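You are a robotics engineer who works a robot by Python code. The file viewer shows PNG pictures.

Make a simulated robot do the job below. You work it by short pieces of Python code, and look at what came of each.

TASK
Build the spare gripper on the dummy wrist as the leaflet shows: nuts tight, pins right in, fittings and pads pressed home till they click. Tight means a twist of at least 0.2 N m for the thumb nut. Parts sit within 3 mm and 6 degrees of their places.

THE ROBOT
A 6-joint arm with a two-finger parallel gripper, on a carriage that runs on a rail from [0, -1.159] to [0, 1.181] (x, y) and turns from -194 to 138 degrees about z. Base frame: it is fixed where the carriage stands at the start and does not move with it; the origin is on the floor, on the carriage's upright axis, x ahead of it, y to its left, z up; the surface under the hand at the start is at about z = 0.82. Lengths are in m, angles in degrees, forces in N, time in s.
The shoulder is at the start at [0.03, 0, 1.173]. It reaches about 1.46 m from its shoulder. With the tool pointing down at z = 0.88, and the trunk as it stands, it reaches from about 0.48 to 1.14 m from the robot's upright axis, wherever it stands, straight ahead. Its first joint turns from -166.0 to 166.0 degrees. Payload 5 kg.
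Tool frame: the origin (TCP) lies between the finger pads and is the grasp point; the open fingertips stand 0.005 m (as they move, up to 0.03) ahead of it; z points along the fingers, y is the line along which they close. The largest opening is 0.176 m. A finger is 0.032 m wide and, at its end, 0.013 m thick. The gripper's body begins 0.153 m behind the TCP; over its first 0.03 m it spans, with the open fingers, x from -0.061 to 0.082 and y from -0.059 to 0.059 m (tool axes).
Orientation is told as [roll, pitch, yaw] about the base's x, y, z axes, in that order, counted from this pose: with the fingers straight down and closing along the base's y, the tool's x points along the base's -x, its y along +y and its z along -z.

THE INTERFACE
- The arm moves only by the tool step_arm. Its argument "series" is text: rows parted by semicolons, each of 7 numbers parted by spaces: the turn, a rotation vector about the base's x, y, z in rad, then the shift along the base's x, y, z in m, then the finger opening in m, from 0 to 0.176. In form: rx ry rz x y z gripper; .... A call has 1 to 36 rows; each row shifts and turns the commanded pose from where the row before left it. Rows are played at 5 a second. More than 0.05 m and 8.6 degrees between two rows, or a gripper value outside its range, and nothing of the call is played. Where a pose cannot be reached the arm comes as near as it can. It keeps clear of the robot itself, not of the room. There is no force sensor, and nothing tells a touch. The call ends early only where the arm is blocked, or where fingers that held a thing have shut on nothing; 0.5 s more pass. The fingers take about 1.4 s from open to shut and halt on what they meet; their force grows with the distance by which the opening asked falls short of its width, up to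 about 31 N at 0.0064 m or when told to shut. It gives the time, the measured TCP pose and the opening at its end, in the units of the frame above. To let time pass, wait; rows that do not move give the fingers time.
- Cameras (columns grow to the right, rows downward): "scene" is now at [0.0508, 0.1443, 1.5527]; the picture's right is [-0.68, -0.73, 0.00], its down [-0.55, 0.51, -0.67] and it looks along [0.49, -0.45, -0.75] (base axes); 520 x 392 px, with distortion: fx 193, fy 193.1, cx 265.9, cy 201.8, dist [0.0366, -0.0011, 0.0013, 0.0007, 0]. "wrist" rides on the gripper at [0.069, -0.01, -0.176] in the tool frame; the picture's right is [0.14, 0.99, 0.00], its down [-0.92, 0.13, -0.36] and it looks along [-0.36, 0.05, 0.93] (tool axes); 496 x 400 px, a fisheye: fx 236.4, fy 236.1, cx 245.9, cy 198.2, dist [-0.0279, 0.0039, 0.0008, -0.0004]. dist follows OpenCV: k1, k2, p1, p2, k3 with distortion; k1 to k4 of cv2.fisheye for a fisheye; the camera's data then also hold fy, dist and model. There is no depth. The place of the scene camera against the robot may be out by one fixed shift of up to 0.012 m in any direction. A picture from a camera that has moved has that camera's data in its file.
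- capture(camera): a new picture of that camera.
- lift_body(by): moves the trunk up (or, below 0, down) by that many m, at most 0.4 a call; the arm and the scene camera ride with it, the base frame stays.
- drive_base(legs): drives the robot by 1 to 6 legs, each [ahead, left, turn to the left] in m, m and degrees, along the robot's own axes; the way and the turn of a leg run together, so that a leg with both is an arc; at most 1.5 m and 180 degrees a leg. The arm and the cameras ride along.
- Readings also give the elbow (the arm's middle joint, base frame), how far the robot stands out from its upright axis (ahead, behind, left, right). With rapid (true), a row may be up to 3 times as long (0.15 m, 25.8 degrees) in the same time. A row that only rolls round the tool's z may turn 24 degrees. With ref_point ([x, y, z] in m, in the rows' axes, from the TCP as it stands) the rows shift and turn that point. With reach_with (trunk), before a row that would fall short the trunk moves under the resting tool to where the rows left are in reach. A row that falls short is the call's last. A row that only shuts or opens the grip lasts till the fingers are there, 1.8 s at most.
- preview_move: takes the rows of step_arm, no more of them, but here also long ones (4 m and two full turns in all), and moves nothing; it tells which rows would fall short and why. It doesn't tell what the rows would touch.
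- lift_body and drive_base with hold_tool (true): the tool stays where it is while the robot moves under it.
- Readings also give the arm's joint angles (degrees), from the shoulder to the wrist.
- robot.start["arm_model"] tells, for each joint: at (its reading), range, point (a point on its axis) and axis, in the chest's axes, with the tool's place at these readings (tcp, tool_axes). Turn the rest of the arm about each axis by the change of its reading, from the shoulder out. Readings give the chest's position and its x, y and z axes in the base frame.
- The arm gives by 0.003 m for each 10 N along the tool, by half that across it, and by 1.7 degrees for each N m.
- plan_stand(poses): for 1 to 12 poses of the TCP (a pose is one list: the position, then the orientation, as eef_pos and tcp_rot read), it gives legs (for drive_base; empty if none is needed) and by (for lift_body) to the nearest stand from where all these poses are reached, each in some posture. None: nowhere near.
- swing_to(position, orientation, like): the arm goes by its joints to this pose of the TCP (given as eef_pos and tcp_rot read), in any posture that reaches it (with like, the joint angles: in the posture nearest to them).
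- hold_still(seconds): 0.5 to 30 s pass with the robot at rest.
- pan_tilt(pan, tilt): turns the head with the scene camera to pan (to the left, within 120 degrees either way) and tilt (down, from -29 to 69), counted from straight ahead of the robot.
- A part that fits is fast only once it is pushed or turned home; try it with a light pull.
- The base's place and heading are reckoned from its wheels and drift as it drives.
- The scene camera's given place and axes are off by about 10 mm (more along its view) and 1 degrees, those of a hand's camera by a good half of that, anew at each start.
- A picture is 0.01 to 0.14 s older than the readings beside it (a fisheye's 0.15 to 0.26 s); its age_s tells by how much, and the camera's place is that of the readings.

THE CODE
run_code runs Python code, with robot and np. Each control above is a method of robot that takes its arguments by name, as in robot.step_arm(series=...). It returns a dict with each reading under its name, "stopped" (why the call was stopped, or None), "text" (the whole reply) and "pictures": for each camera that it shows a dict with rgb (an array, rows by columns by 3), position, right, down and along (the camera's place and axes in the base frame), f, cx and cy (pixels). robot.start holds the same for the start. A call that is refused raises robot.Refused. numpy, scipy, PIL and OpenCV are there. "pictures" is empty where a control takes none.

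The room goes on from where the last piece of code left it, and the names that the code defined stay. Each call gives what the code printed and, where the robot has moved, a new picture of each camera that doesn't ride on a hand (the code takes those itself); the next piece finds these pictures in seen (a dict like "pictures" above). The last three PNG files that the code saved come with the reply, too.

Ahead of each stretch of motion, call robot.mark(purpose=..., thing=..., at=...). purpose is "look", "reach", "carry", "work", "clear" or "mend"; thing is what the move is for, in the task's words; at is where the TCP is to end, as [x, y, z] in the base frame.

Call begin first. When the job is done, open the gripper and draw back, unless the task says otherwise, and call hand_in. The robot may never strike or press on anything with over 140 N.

Request:
begin()

```text
The code runs in /workdir/runs/start0.
t: 0.0
eef_pos: [0.4134, -0.5791, 1.13]
tcp_rot: [-0.1, 0.0, 0.0]
finger_gap: 0.1759
joint angles: [56.4, 24.9, 0.0, 107.0, 0.0, 48.1, -56.4]
elbow: [0.2073, -0.2632, 1.7442]
trunk travel left (down, up): [-0.14, 0.21]
robot x, y, heading: [0.0016, 0.0012, -0.2]
stands out: [0.482, 0.247, 1.411, 1.389]
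chest position: [0.0001, -0.0008, 1.1738]
chest axes: [[1.0, 0.0, 0.0], [0.0, 1.0, 0.0], [0.0, 0.0, 1.0]]
head pan, tilt: [-42.9, 48.2]
at 0 s; pictures: scene
```

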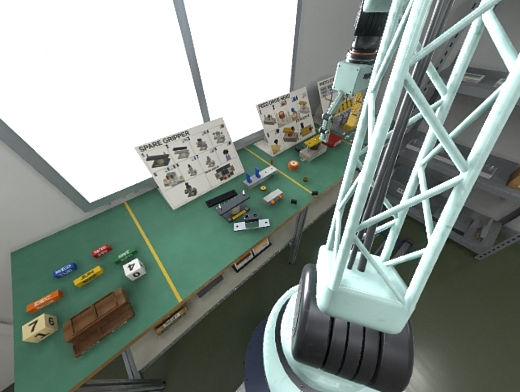

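```python
import cv2, json
from PIL import Image
print({k:v for k,v in robot.start.items() if k!='pictures'})
def save(p,name,scale=1,crop=None):
    im=p['rgb'] if isinstance(p,dict) else p
    if crop: im=im[crop[1]:crop[3],crop[0]:crop[2]]
    if scale!=1: im=cv2.resize(im,None,fx=scale,fy=scale,interpolation=cv2.INTER_CUBIC)
    Image.fromarray(im).save(name)
s=robot.capture(camera='scene')['pictures']['scene']
w=robot.capture(camera='wrist')['pictures']['wrist']
print({k:v for k,v in s.items() if k!='rgb'})
print({k:v for k,v in w.items() if k!='rgb'})
save(s,'s.png',5,(120,70,370,260))
save(w,'w.png',2)
```

```text
{'stopped': None, 'text': 't: 0.0\neef_pos: [0.4134, -0.5791, 1.13]\ntcp_rot: [-0.1, 0.0, 0.0]\nfinger_gap: 0.1759\njoint angles: [56.4, 24.9, 0.0, 107.0, 0.0, 48.1, -56.4]\nelbow: [0.2073, -0.2632, 1.7442]\ntrunk travel left (down, up): [-0.14, 0.21]\nrobot x, y, heading: [0.0016, 0.0012, -0.2]\nstands out: [0.482, 0.247, 1.411, 1.389]\nchest position: [0.0001, -0.0008, 1.1738]\nchest axes: [[1.0, 0.0, 0.0], [0.0, 1.0, 0.0], [0.0, 0.0, 1.0]]\nhead pan, tilt: [-42.9, 48.2]', 't': 0.0, 'eef_pos': [0.4134, -0.5791, 1.13], 'tcp_rot': [-0.1, 0.0, 0.0], 'finger_gap': 0.1759, 'joint angles': [56.4, 24.9, 0.0, 107.0, 0.0, 48.1, -56.4], 'elbow': [0.2073, -0.2632, 1.7442], 'trunk travel left (down, up)': [-0.14, 0.21], 'robot x, y, heading': [0.0016, 0.0012, -0.2], 'stands out': [0.482, 0.247, 1.411, 1.389], 'chest position': [0.0001, -0.0008, 1.1738], 'chest axes': [[1.0, 0.0, 0.0], [0.0, 1.0, 0.0], [0.0, 0.0, 1.0]], 'head pan, tilt': [-42.9, 48.2], 'arm_model': {'at': [56.44, 24.91, 0.0, 107.03, -0.01, 48.06, -56.44], 'range': [[-164.0, 164.0], [-84.0, 118.0], [0.0, 0.0], [2.0, 147.0], [-164.0, 164.0], [-115.0, 115.0], [-172.0, 172.0]], 'point': [[0.03, 0.0, -0.178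], [0.03, 0.0, 0.0], [0.0754, -0.0684, 0.1768], [0.2038, -0.262, 0.5702], [0.2823, -0.3804, 0.5031], [0.4139, -0.5786, 0.2893], [0.4139, -0.5787, 0.2193]], 'axis': [[0.0, 0.0, -1.0], [0.8333, 0.5528, 0.0], [0.0, 0.0, 0.0], [0.8333, 0.5528, 0.0], [0.4112, -0.6199, -0.6683], [0.8333, 0.5529, -0.0001], [-0.0001, -0.0001, -1.0]], 'slides': [False, False, False, False, False, False, False], 'tcp': [0.4138, -0.5787, -0.0437], 'tool_axes': [[-1.0, -0.0001, 0.0001], [-0.0001, 1.0, -0.0001], [-0.0001, -0.0001, -1.0]]}}
{'position': array([0.0508, 0.1443, 1.5527]), 'right': array([-0.6801, -0.7331,  0.    ]), 'down': array([-0.5467,  0.5071, -0.6663]), 'along': array([ 0.4885, -0.4532, -0.7457]), 'f': 193.0, 'cx': 265.9, 'cy': 201.8, 'fy': 193.1, 'dist': array([ 0.0366, -0.0011,  0.0013,  0.0007,  0.    ]), 'model': 'radial', 'age_s': 0.017}
{'position': array([ 0.3449, -0.589 ,  1.3073]), 'right': array([-1.380e-01,  9.904e-01,  7.000e-04]), 'down': array([0.9231, 0.1284, 0.3624]), 'along': array([ 0.3589,  0.0507, -0.932 ]), 'f': 236.4, 'cx': 245.9, 'cy': 198.2, 'fy': 236.1, 'dist': array([-0.0279,  0.0039,  0.0008, -0.0004]), 'model': 'fisheye', 'age_s': 0.22}
at 0 s; pictures: s.png, w.png
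```

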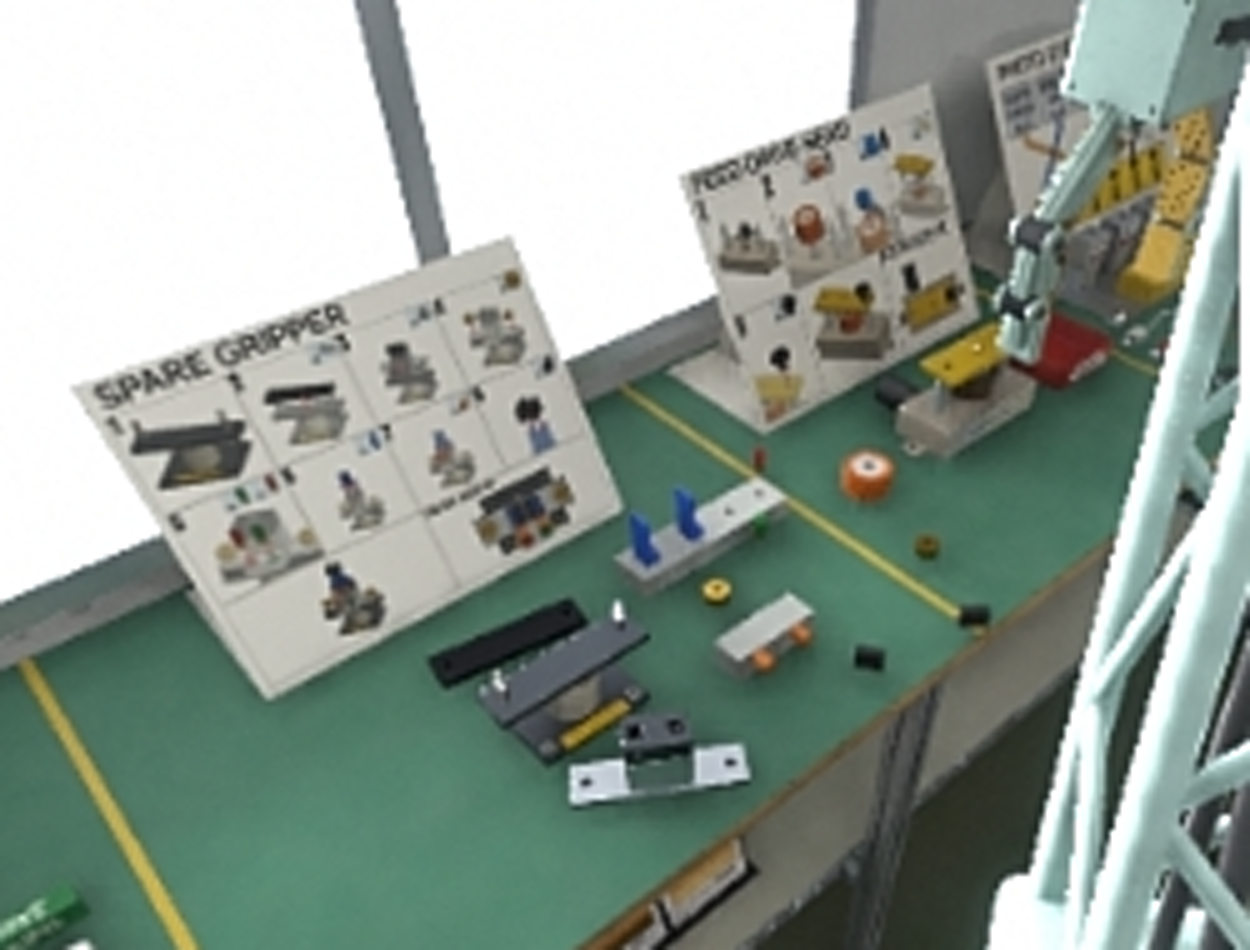

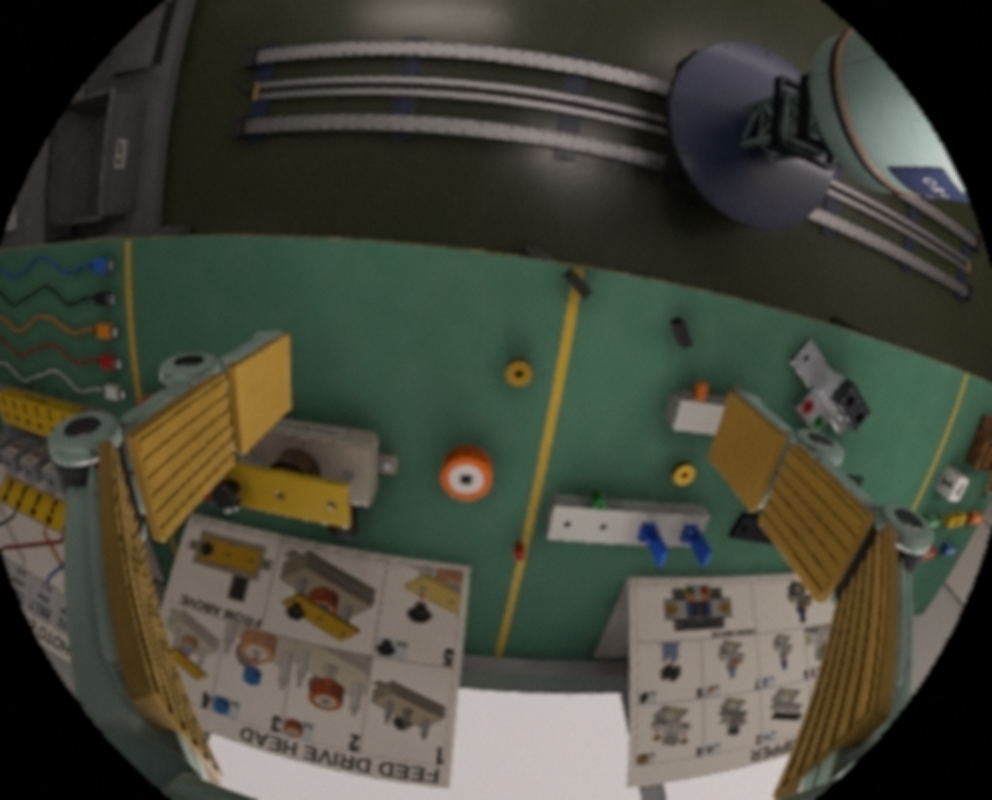

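```python
from scipy.spatial.transform import Rotation as Rot
def K(p): return np.array([[p['f'],0,p['cx']],[0,p['fy'],p['cy']],[0,0,1.]])
def Rc(p): return np.stack([p['right'],p['down'],p['along']],1)
def ray(p,uv):
    uv=np.array(uv,float).reshape(-1,1,2)
    if p['model']=='fisheye': n=cv2.fisheye.undistortPoints(uv,K(p),np.array(p['dist'],float))
    else: n=cv2.undistortPoints(uv,K(p),np.array(p['dist'],float))
    n=n.reshape(-1,2); d=np.c_[n,np.ones(len(n))]@Rc(p).T
    return d/np.linalg.norm(d,axis=1,keepdims=True)
def onz(p,uv,z):
    d=ray(p,uv); o=np.array(p['position'])
    r=o+d*((z-o[2])/d[:,2])[:,None]
    return r[0] if len(r)==1 else r
def proj(p,X):
    X=(np.array(X,float).reshape(-1,3)-p['position'])@Rc(p)
    if p['model']=='fisheye': uv,_=cv2.fisheye.projectPoints(X.reshape(-1,1,3),np.zeros(3),np.zeros(3),K(p),np.array(p['dist'],float))
    else: uv,_=cv2.projectPoints(X.reshape(-1,1,3),np.zeros(3),np.zeros(3),K(p),np.array(p['dist'],float))
    return uv.reshape(-1,2)
def tri(obs):
    A=np.zeros((3,3));b=np.zeros(3)
    for p,uv in obs:
        d=ray(p,uv)[0];M=np.eye(3)-np.outer(d,d);A+=M;b+=M@p['position']
    X=np.linalg.solve(A,b)
    return X,[np.round(proj(p,X)[0]-uv,1) for p,uv in obs]
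def cap(cam='wrist',n=6):
    ps=[robot.capture(camera=cam)['pictures'][cam] for i in range(n)]
    p=dict(ps[-1]); p['rgbf']=np.mean([q['rgb'].astype(np.float32) for q in ps],0); p['rgb']=np.clip(p['rgbf']+.5,0,255).astype(np.uint8)
    return p
np.set_printoptions(precision=4,suppress=True)
s0=cap('scene',8); w0=cap('wrist',8)
def sp(x,y): return (120+x/5-0.4,70+y/5-0.4)
for n,(x,y) in dict(blackplate=(508,642),body=(660,780),dummy=(570,700),nut=(716,592),nut2=(927,547),pins=(765,640),pad1=(870,658),pad2=(975,617),rack1=(630,580),rack2=(780,500),leafL=(272,698),leafR=(622,512),red=(760,465),green=(760,530),edge=(800,780)).items():
    print(n,onz(s0,sp(x,y),0.82))
print(tri([(s0,sp(716,592)),(w0,(342,237))]))
print(tri([(s0,sp(927,545)),(w0,(259,186.5))]))
print(tri([(s0,sp(622,512)),(w0,(314,289))]))
print(tri([(s0,sp(512,237)),(w0,(314,392))]))
save(s0,'s.png',10,(130,112,250,215))
save(s0,'s2.png',10,(200,150,325,240))
print(robot.capture(camera='scene')['text'])
```

```text
blackplate [ 0.7075 -0.1494  0.82  ]
body [ 0.4682 -0.1536  0.82  ]
dummy [ 0.601  -0.1499  0.82  ]
nut [ 0.616  -0.3571  0.82  ]
nut2 [ 0.5071 -0.5819  0.82  ]
pins [ 0.5286 -0.3464  0.82  ]
pad1 [ 0.4377 -0.4074  0.82  ]
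pad2 [ 0.4014 -0.5325  0.82  ]
rack1 [ 0.6944 -0.3004  0.82  ]
rack2 [ 0.6806 -0.519   0.82  ]
leafL [0.8011 0.0611 0.82  ]
leafR [ 0.7915 -0.3666  0.82  ]
red [ 0.7461 -0.5489  0.82  ]
green [ 0.6575 -0.4635  0.82  ]
edge [ 0.381  -0.2476  0.82  ]
(array([ 0.583 , -0.3284,  0.8616]), [array([0.1, 0.1]), array([0. , 0.3])])
(array([ 0.4857, -0.5431,  0.8618]), [array([-0.4, -0.2]), array([-0.1, -1.2])])
(array([ 0.7586, -0.3446,  0.8508]), [array([0.1, 0.2]), array([0. , 0.5])])
(array([ 0.9004, -0.3472,  1.1066]), [array([0.4, 1.4]), array([-0.3,  2.3])])
taken
at 0 s; pictures: s.png, s2.png
```

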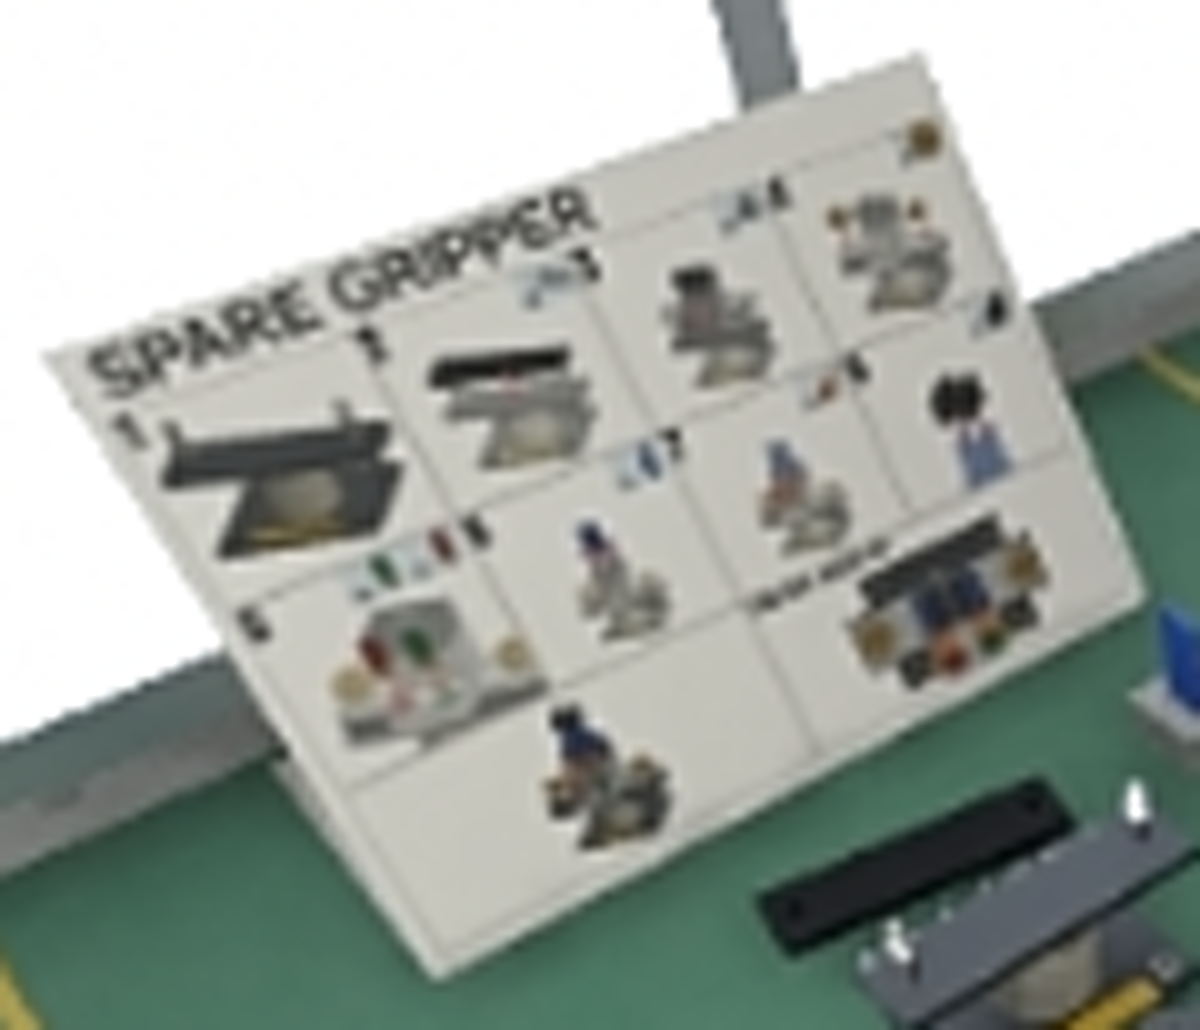

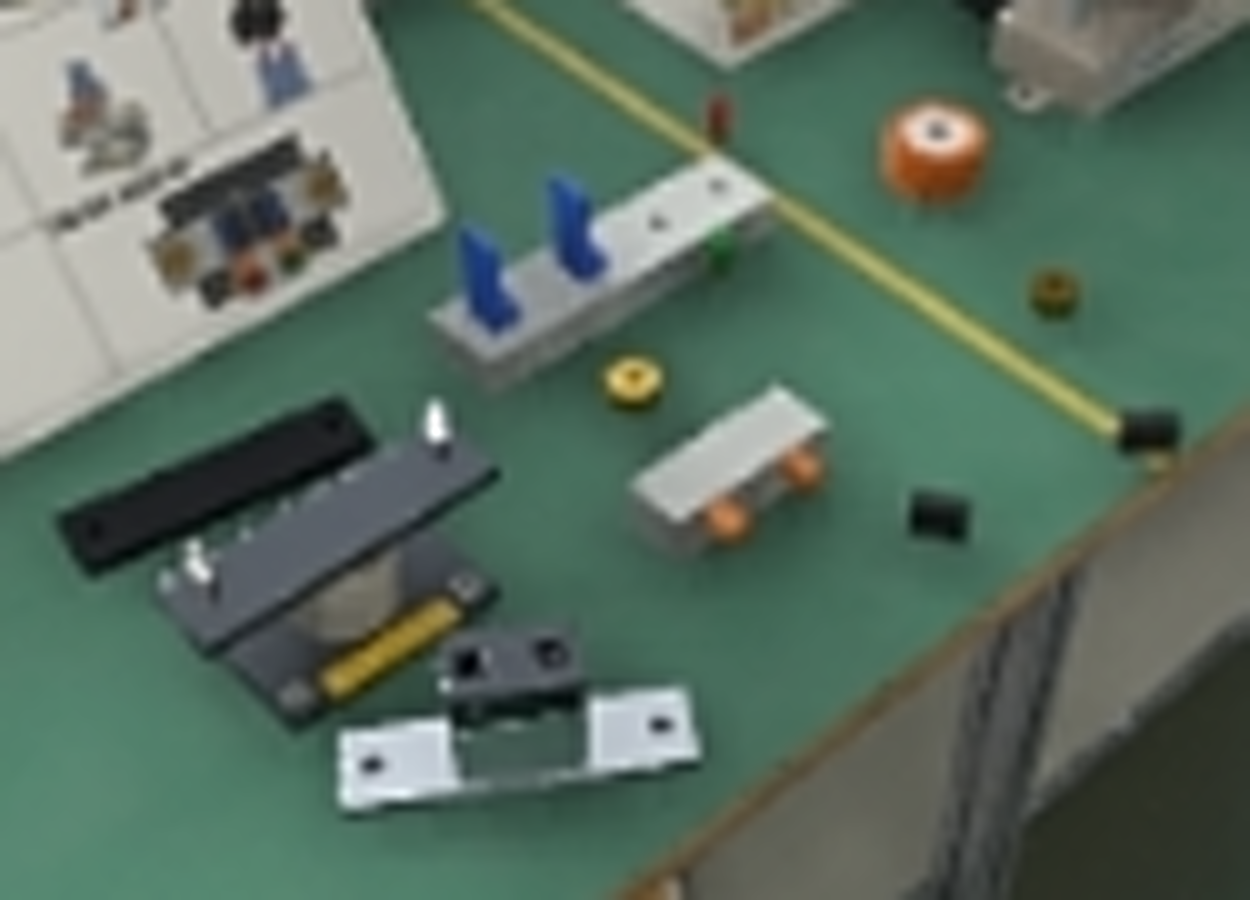

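```python
from scipy.spatial.transform import Slerp
import pickle
R0=np.diag([-1.,1,-1])
def Rm(rpy): return Rot.from_euler('xyz',rpy,degrees=True).as_matrix()@R0
def rpy_of(R): return Rot.from_matrix(R@R0.T).as_euler('xyz',degrees=True)
class S: pass
S.pos=np.array(robot.start['eef_pos']); S.R=Rm([0,0,0]); S.g=0.176; S.last=robot.start
LOG={}
def rows_for(wps,v=0.04,w=7.5,smooth=True):
    # wps: list of (pos, rpy or R or None, grip or None); returns rows and end state
    P=[S.pos.copy()];Rs=[S.R.copy()];G=[S.g]
    for p,r,g in wps:
        P.append(P[-1].copy() if p is None else np.array(p,float))
        Rs.append(Rs[-1] if r is None else (np.array(r) if np.ndim(r)==2 else Rm(r)))
        G.append(G[-1] if g is None else g)
    T=[0]
    for i in range(1,len(P)):
        a=np.degrees(Rot.from_matrix(Rs[i]@Rs[i-1].T).magnitude())
        T.append(T[-1]+max(np.linalg.norm(P[i]-P[i-1])/v,a/w,abs(G[i]-G[i-1])/0.03,1e-3))
    T=np.array(T); tot=T[-1]
    n=int(np.ceil(tot-1e-6))
    if smooth and n>=3:
        n+=1; wt=np.ones(n); wt[0]=wt[-1]=0.5
    else: n=max(n,1); wt=np.ones(n)
    ts=np.clip(np.cumsum(wt)/wt.sum()*tot,0,tot)
    sl=Slerp(T,Rot.from_matrix(np.array(Rs))); P=np.array(P)
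    rows=[];pp=P[0];pr=Rs[0]
    for t in ts:
        p=np.array([np.interp(t,T,P[:,k]) for k in range(3)]); r=sl(t).as_matrix(); g=np.interp(t,T,G)
        rows.append(list(Rot.from_matrix(r@pr.T).as_rotvec())+list(p-pp)+[g]); pp=p;pr=r
    return rows,(P[-1],Rs[-1],G[-1])
def ser(rows): return '; '.join(' '.join('%.6f'%x for x in r) for r in rows)
def show(r):
    print('t',r['t'],'pos',r['eef_pos'],'rot',r['tcp_rot'],'gap',r['finger_gap'],'err_mm',np.round((np.array(r['eef_pos'])-S.pos)*1000,1),'stopped',r['stopped'],'J',r['joint angles'])
def go(wps,v=0.04,w=7.5,smooth=True,quiet=False,**kw):
    rows,end=rows_for(wps,v,w,smooth)
    assert len(rows)<=36,len(rows)
    r=robot.step_arm(series=ser(rows),**kw)
    S.pos,S.R,S.g=end; S.last=r
    if not quiet: show(r)
    if r['stopped']: print(r['text'])
    return r
def prev(wps,v=0.04,w=7.5):
    rows,end=rows_for(wps,v,w)
    print(robot.preview_move(series=ser(rows))['text'])
def snap(name,n=8):
    robot.capture(camera='wrist')
    p=cap('wrist',n); p['tcp']=np.array(S.last['eef_pos']); p['rpy']=np.array(S.last['tcp_rot']); p['cmd']=S.pos.copy(); p['cmdR']=S.R.copy(); p['gap']=S.last['finger_gap']; p['J']=S.last['joint angles']
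    LOG[name]=p; return p
w0=snap('w0')
prev([([0.54,-0.40,1.02],[0,0,0],None),([0.73,-0.24,1.02],[0,-38,0],None),([0.73,-0.04,1.02],None,None)])
prev([([0.45,-0.14,0.88],[0,0,-30],None)])
robot.mark(purpose='look',thing='parts and leaflet',at=[0.54,-0.40,1.02])
r=go([([0.54,-0.40,1.02],[0,0,0],None)]); print(r['text']); print(r['pictures'].keys())
w1=snap('w1'); save(w1,'w.png',2.5)
print({k:v for k,v in w1.items() if k[:3]!='rgb'})
```

```text
would fall short: row 18, 19 (row 18: joint 4, 6 at its end (1 is at the shoulder); short by 0.011 m and 1.0 degrees; another posture of the arm reaches the last pose; with reach_with the robot looks for a place from which the rows are in reach)
every row is in reach
t 2.1 pos [0.5398, -0.3998, 1.0188] rot [-0.3, 0.3, -0.1] gap 0.1759 err_mm [-0.2  0.2 -1.2] stopped None J [37.8, 28.8, 0.0, 118.0, -0.7, 33.3, -37.2]
t: 2.1
eef_pos: [0.5398, -0.3998, 1.0188]
tcp_rot: [-0.3, 0.3, -0.1]
finger_gap: 0.1759
joint angles: [37.8, 28.8, 0.0, 118.0, -0.7, 33.3, -37.2]
elbow: [0.3095, -0.2169, 1.7211]
joints allow a turn about the tool's z of: [210.0, -130.0]
trunk travel left (down, up): [-0.14, 0.21]
robot x, y, heading: [0.0016, 0.0012, -0.2]
stands out: [0.614, 0.247, 1.411, 1.389]
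chest position: [0.0, -0.0009, 1.1738]
chest axes: [[1.0, -0.0001, 0.0001], [0.0001, 1.0, 0.0], [-0.0001, 0.0, 1.0]]
head pan, tilt: [-42.9, 48.2]
dict_keys([])
{'position': array([ 0.4714, -0.4079,  1.1981]), 'right': array([-0.1371,  0.9905, -0.0033]), 'down': array([0.9249, 0.1293, 0.3576]), 'along': array([ 0.3547,  0.046 , -0.9338]), 'f': 236.4, 'cx': 245.9, 'cy': 198.2, 'fy': 236.1, 'dist': array([-0.0279,  0.0039,  0.0008, -0.0004]), 'model': 'fisheye', 'age_s': 0.224, 'tcp': array([ 0.5398, -0.3998,  1.0188]), 'rpy': array([-0.3,  0.3, -0.1]), 'cmd': array([ 0.54, -0.4 ,  1.02]), 'cmdR': array([[-1.,  0.,  0.],
       [ 0.,  1.,  0.],
       [ 0.,  0., -1.]]), 'gap': 0.1759, 'J': [37.8, 28.8, 0.0, 118.0, -0.7, 33.3, -37.2]}
at 2 s; pictures: scene, w.png
```

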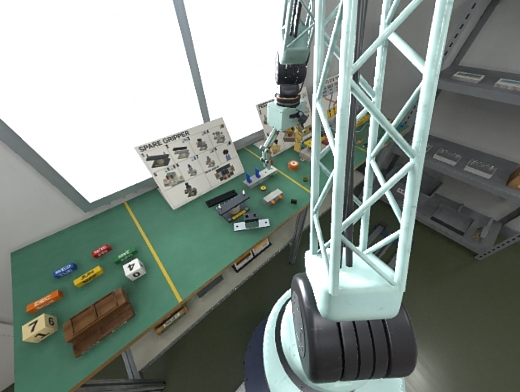

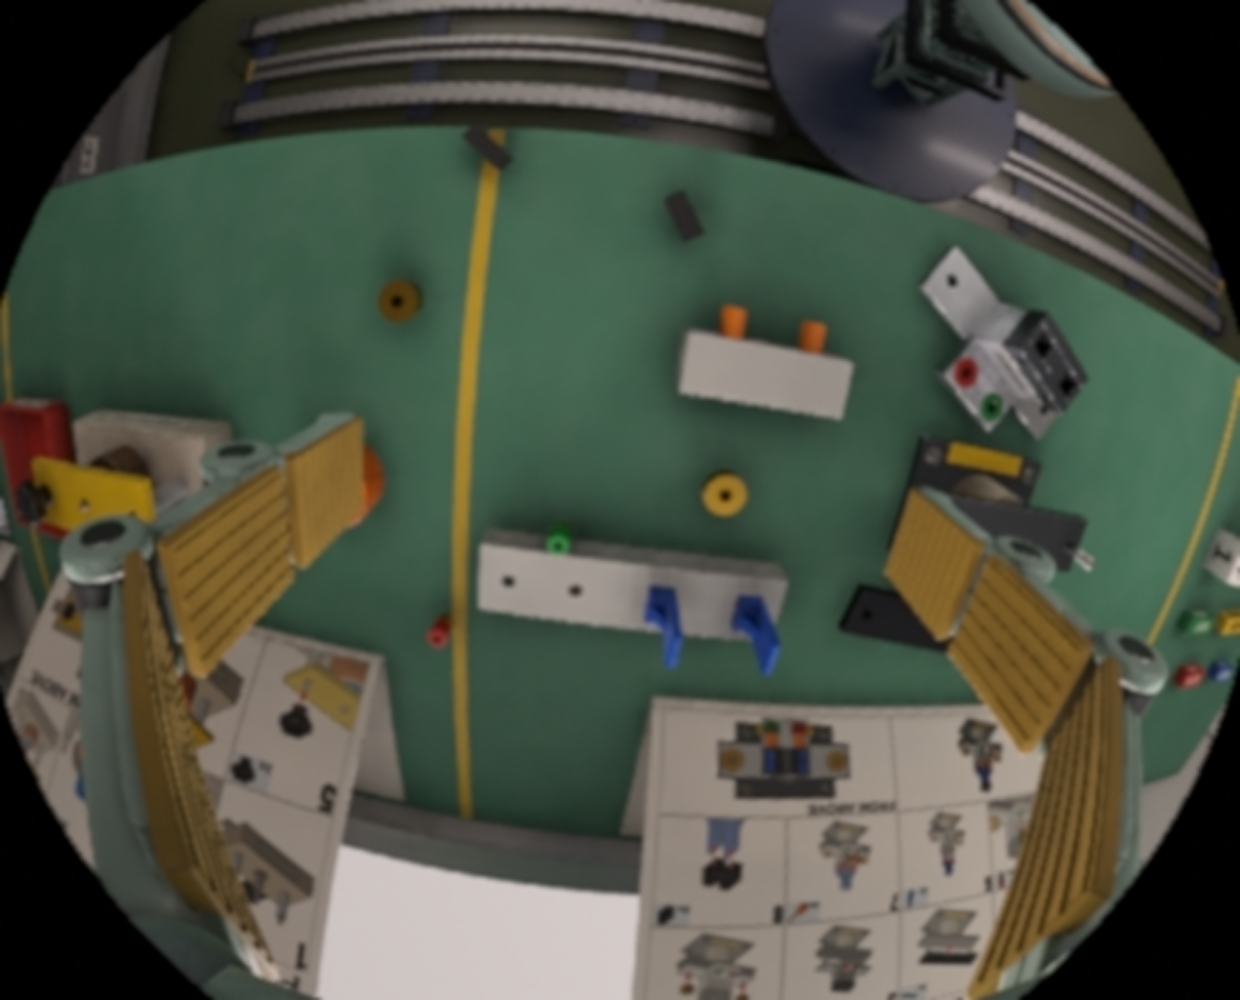

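```python
def u(x,y,s,c=(0,0)): return np.array([c[0]+(x+.5)/s-.5,c[1]+(y+.5)/s-.5])
for n,a,b in [('nut1',(684,474),(725,495)),('nut2',(519,373),(397,301)),('hole1',(567,524),(508,581)),('hole2',(603,526),(575,590)),('leafR',(629,577),(653,698)),('leaf2',(471,566),(385,656)),('yellowend',(500,656),(466,818)),('bodyhole',(808,359),(952,281)),('redport',(807,407),(966,373)),('blue1',(662,562),(672,664)),('blue2',(705,562),(769,672)),('block',(673,430),(680,391))]:
    print(n,tri([(w0,u(*a,2)),(w1,u(*b,2.5))]))
for P in [([0.72,-0.24,1.0],[0,-18,0],None)]:
    prev([P,([0.72,-0.04,1.0],None,None)])
```

```text
nut1 (array([ 0.5942, -0.3187,  0.8415]), [array([-0.5,  0.7]), array([ 0.8, -1. ])])
nut2 (array([ 0.4944, -0.541 ,  0.8454]), [array([-0.5,  0.7]), array([ 0.6, -0.9])])
hole1 (array([ 0.6704, -0.4537,  0.8548]), [array([-0.2,  0.7]), array([ 0.4, -0.9])])
hole2 (array([ 0.6702, -0.4081,  0.8543]), [array([-0.3,  0.8]), array([ 0.5, -1.1])])
leafR (array([ 0.7709, -0.337 ,  0.8365]), [array([-0.2,  1. ]), array([ 0.4, -1.4])])
leaf2 (array([ 0.7755, -0.5578,  0.8289]), [array([-0.1,  0.6]), array([ 0.2, -0.8])])
yellowend (array([ 0.9635, -0.4901,  0.8381]), [array([0. , 0.9]), array([ 0.1, -1.1])])
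bodyhole (array([ 0.4224, -0.187 ,  0.8399]), [array([-0.5,  0.2]), array([ 0.8, -0.3])])
redport (array([ 0.4827, -0.1625,  0.8413]), [array([-0.1,  0. ]), array([ 0.1, -0. ])])
blue1 (array([ 0.6749, -0.346 ,  0.9169]), [array([-0.4,  1.5]), array([ 0.7, -2.3])])
blue2 (array([ 0.6795, -0.2822,  0.911 ]), [array([-0.5,  1.5]), array([ 0.8, -2.3])])
block (array([ 0.5283, -0.3629,  0.8626]), [array([-0.3,  0.3]), array([ 0.4, -0.5])])
every row is in reach
at 2 s; pictures: scene
```

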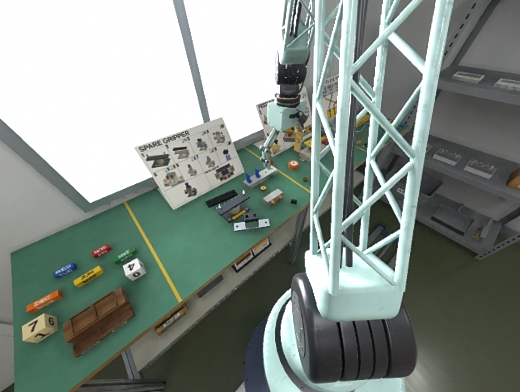

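```python
robot.mark(purpose='look',thing='leaflet',at=[0.775,-0.22,0.97])
r=go([([0.70,-0.26,1.0],[0,-14,0],None),([0.775,-0.22,0.97],[0,-20,0],None)])
w2=snap('w2',12)
def ortho(p,o,ex,ey,W,H,res,img=None,interp=cv2.INTER_CUBIC):
    # o = centre, ex = image right, ey = image down; W,H in m
    nx=int(round(W/res));ny=int(round(H/res))
    a,b=np.meshgrid((np.arange(nx)-nx/2+.5)*res,(np.arange(ny)-ny/2+.5)*res)
    X=np.array(o)+a[...,None]*np.array(ex,float)+b[...,None]*np.array(ey,float)
    uv=proj(p,X.reshape(-1,3)).reshape(ny,nx,2).astype(np.float32)
    return cv2.remap(p['rgbf'] if img is None else img,uv[...,0],uv[...,1],interp)
def sharp(im,sig=1.0,it=15):
    im=np.maximum(im.astype(np.float32),1); e=im.copy()
    for i in range(it):
        e*=cv2.GaussianBlur(im/np.maximum(cv2.GaussianBlur(e,(0,0),sig),1e-3),(0,0),sig)
    return e
def u8(im,gain=1,gam=1): return np.clip(255*(np.clip(im*gain,0,None)/255)**gam,0,255).astype(np.uint8)
save(u8(sharp(w2['rgbf']),1.3)[::-1,::-1].copy(),'w.png',3)
```

```text
t 4.5 pos [0.7748, -0.2196, 0.9687] rot [-0.1, -19.8, 0.2] gap 0.1759 err_mm [-0.2  0.4 -1.3] stopped None J [19.1, 35.2, 0.0, 117.1, 35.6, 10.9, -53.4]
at 5 s; pictures: scene, w.png
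```

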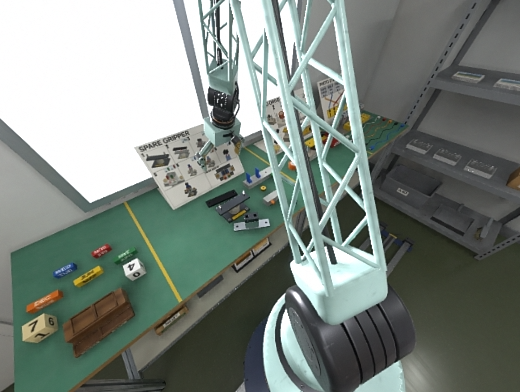

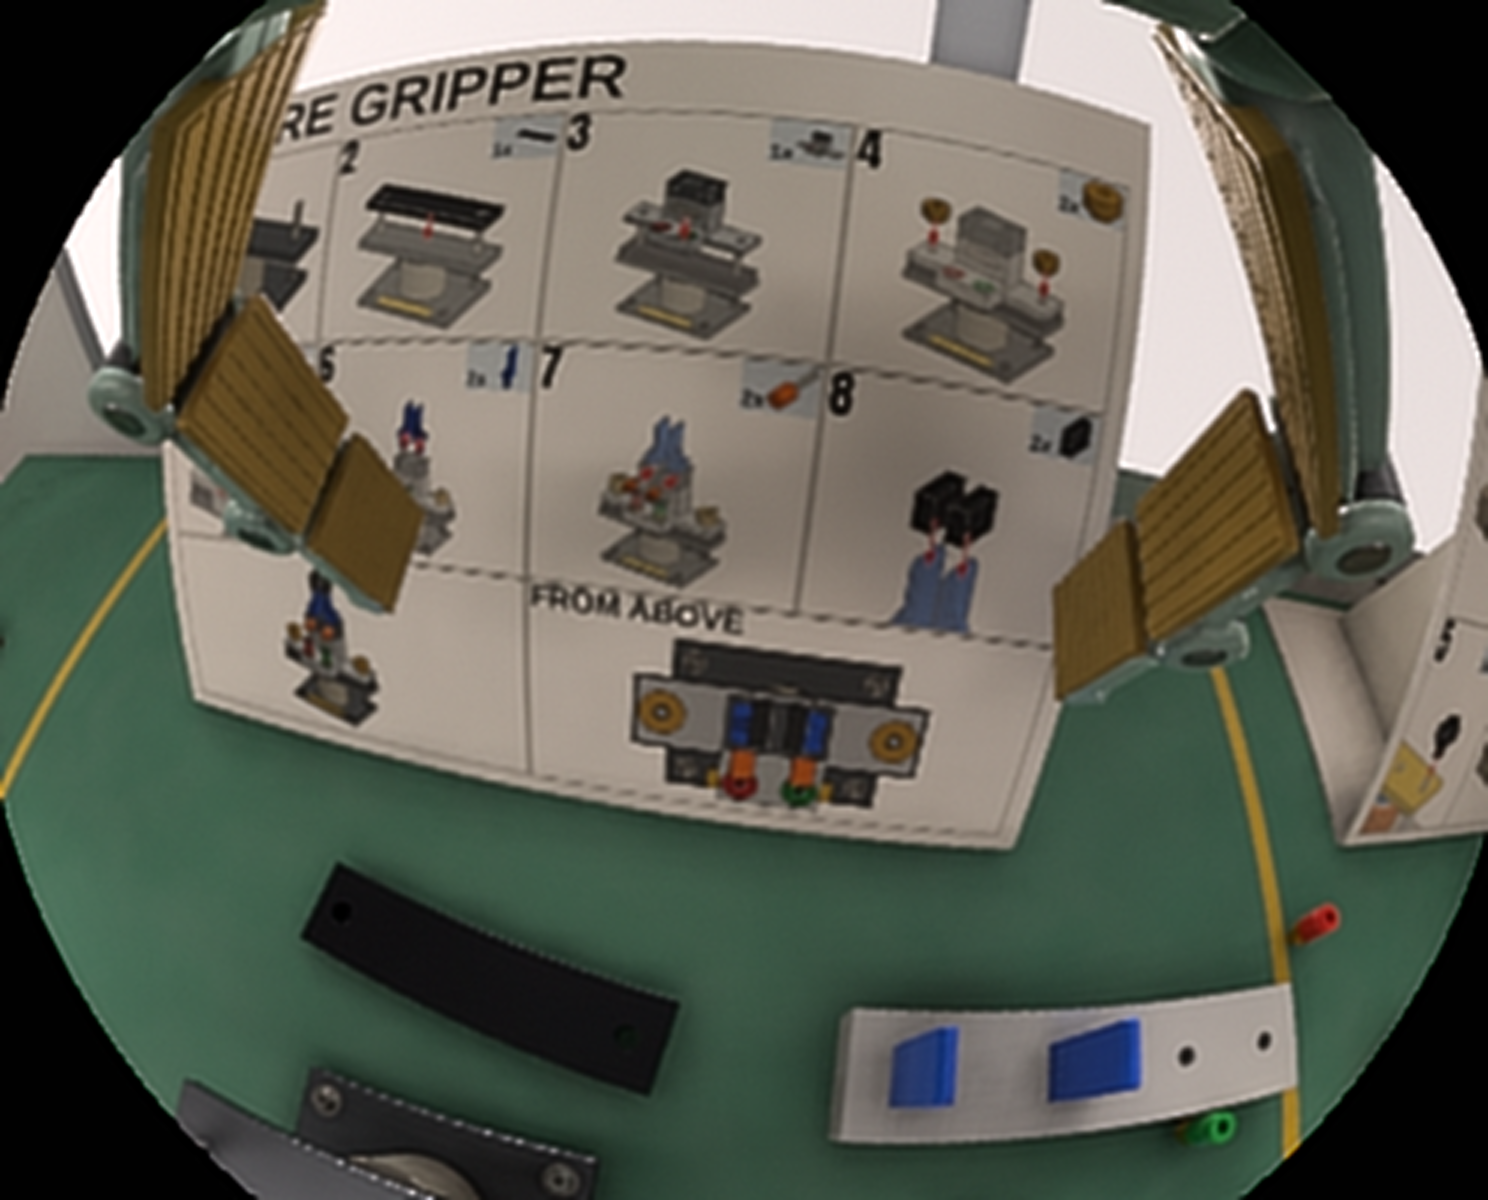

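```python
sh2=sharp(w2['rgbf'],1.0,30)
f=u8(sh2,1.5,0.8)[::-1,::-1].copy()
save(f,'a.png',10,(200,200,320,280))
save(f,'b.png',7,(180,112,380,215))
save(f,'c.png',7,(180,30,385,135))
```

```text
at 5 s; pictures: a.png, b.png, c.png
```

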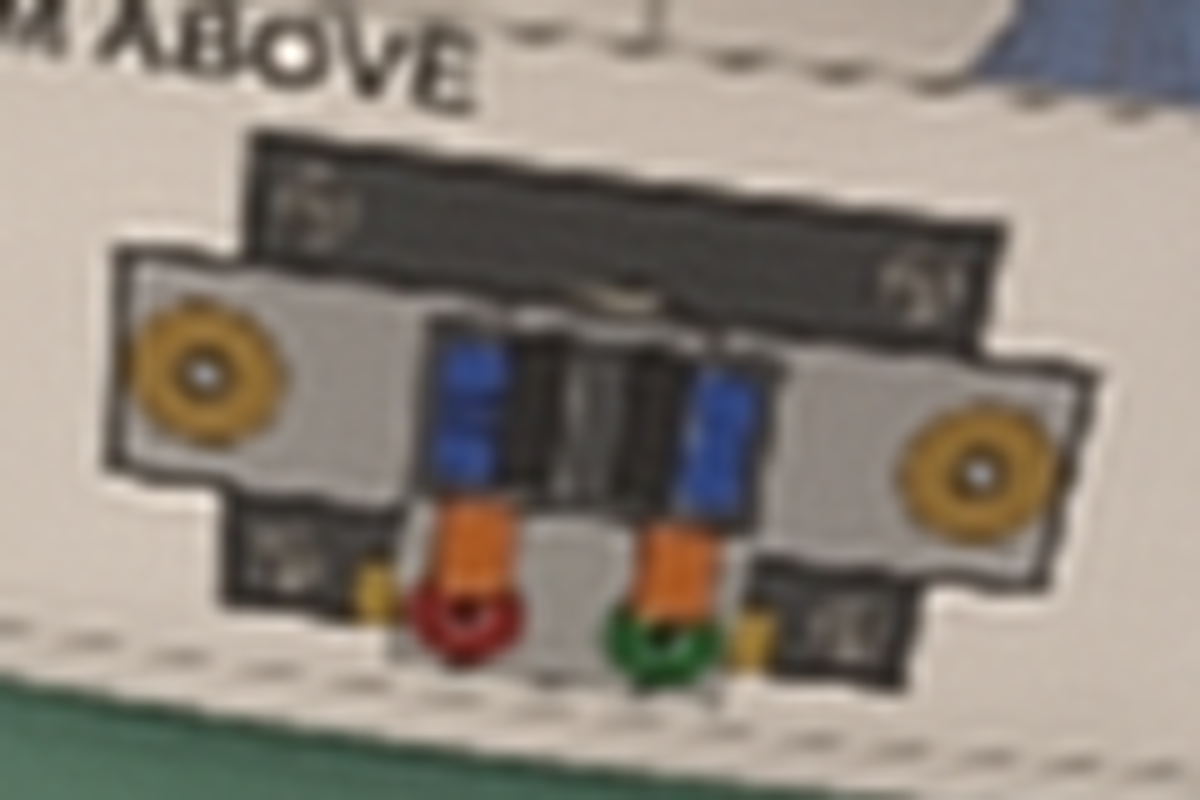

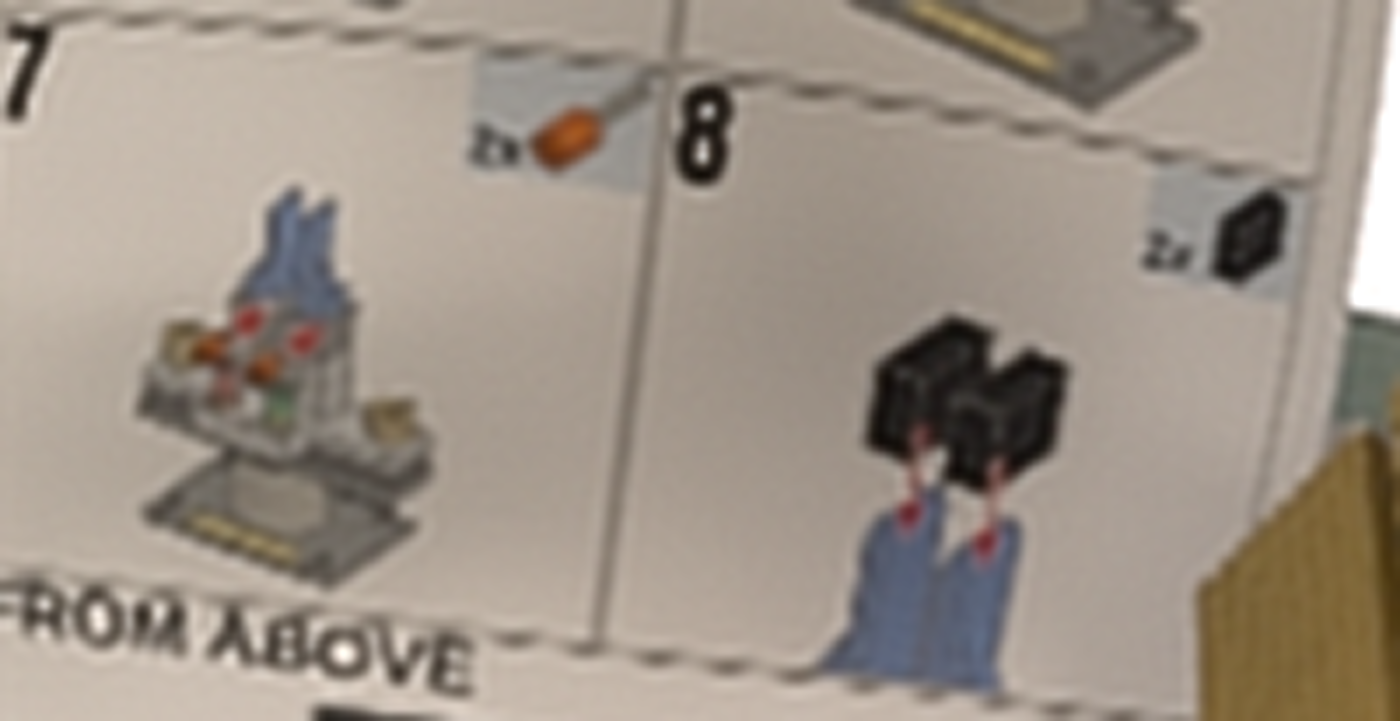

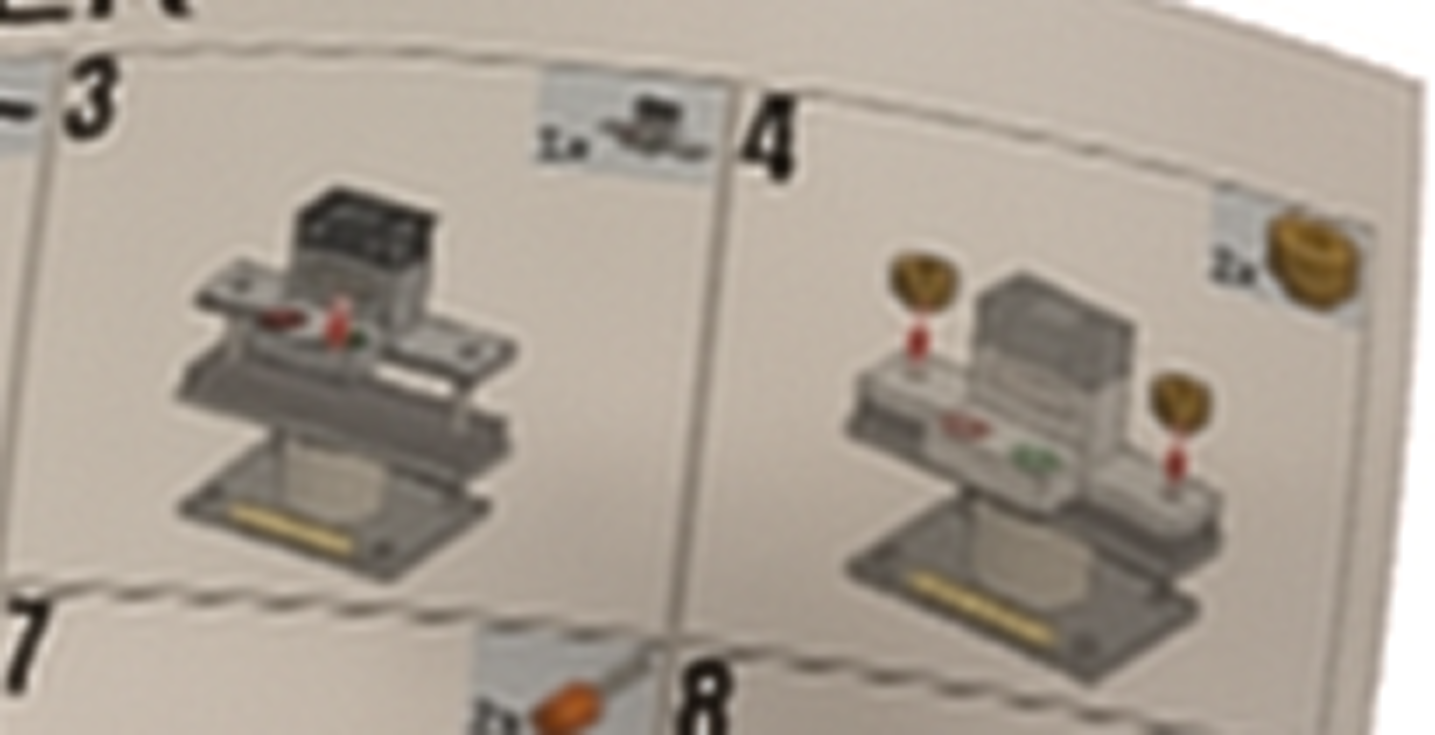

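```python
robot.mark(purpose='look',thing='leaflet',at=[0.775,-0.07,0.965])
r=go([([0.775,-0.07,0.965],[0,-14,0],None)])
w3=snap('w3',12)
sh3=sharp(w3['rgbf'],1.0,30)
f=u8(sh3,1.5,0.8)[::-1,::-1].copy()
save(f,'w.png',3)
save(f,'a.png',7,(130,80,330,250))
```

```text
t 6.0 pos [0.7753, -0.0688, 0.9639] rot [-0.6, -14.3, -0.2] gap 0.1759 err_mm [ 0.3  1.2 -1.1] stopped None J [5.7, 34.7, 0.0, 117.5, 3.4, 13.6, -8.8]
at 6 s; pictures: scene, w.png, a.png
```

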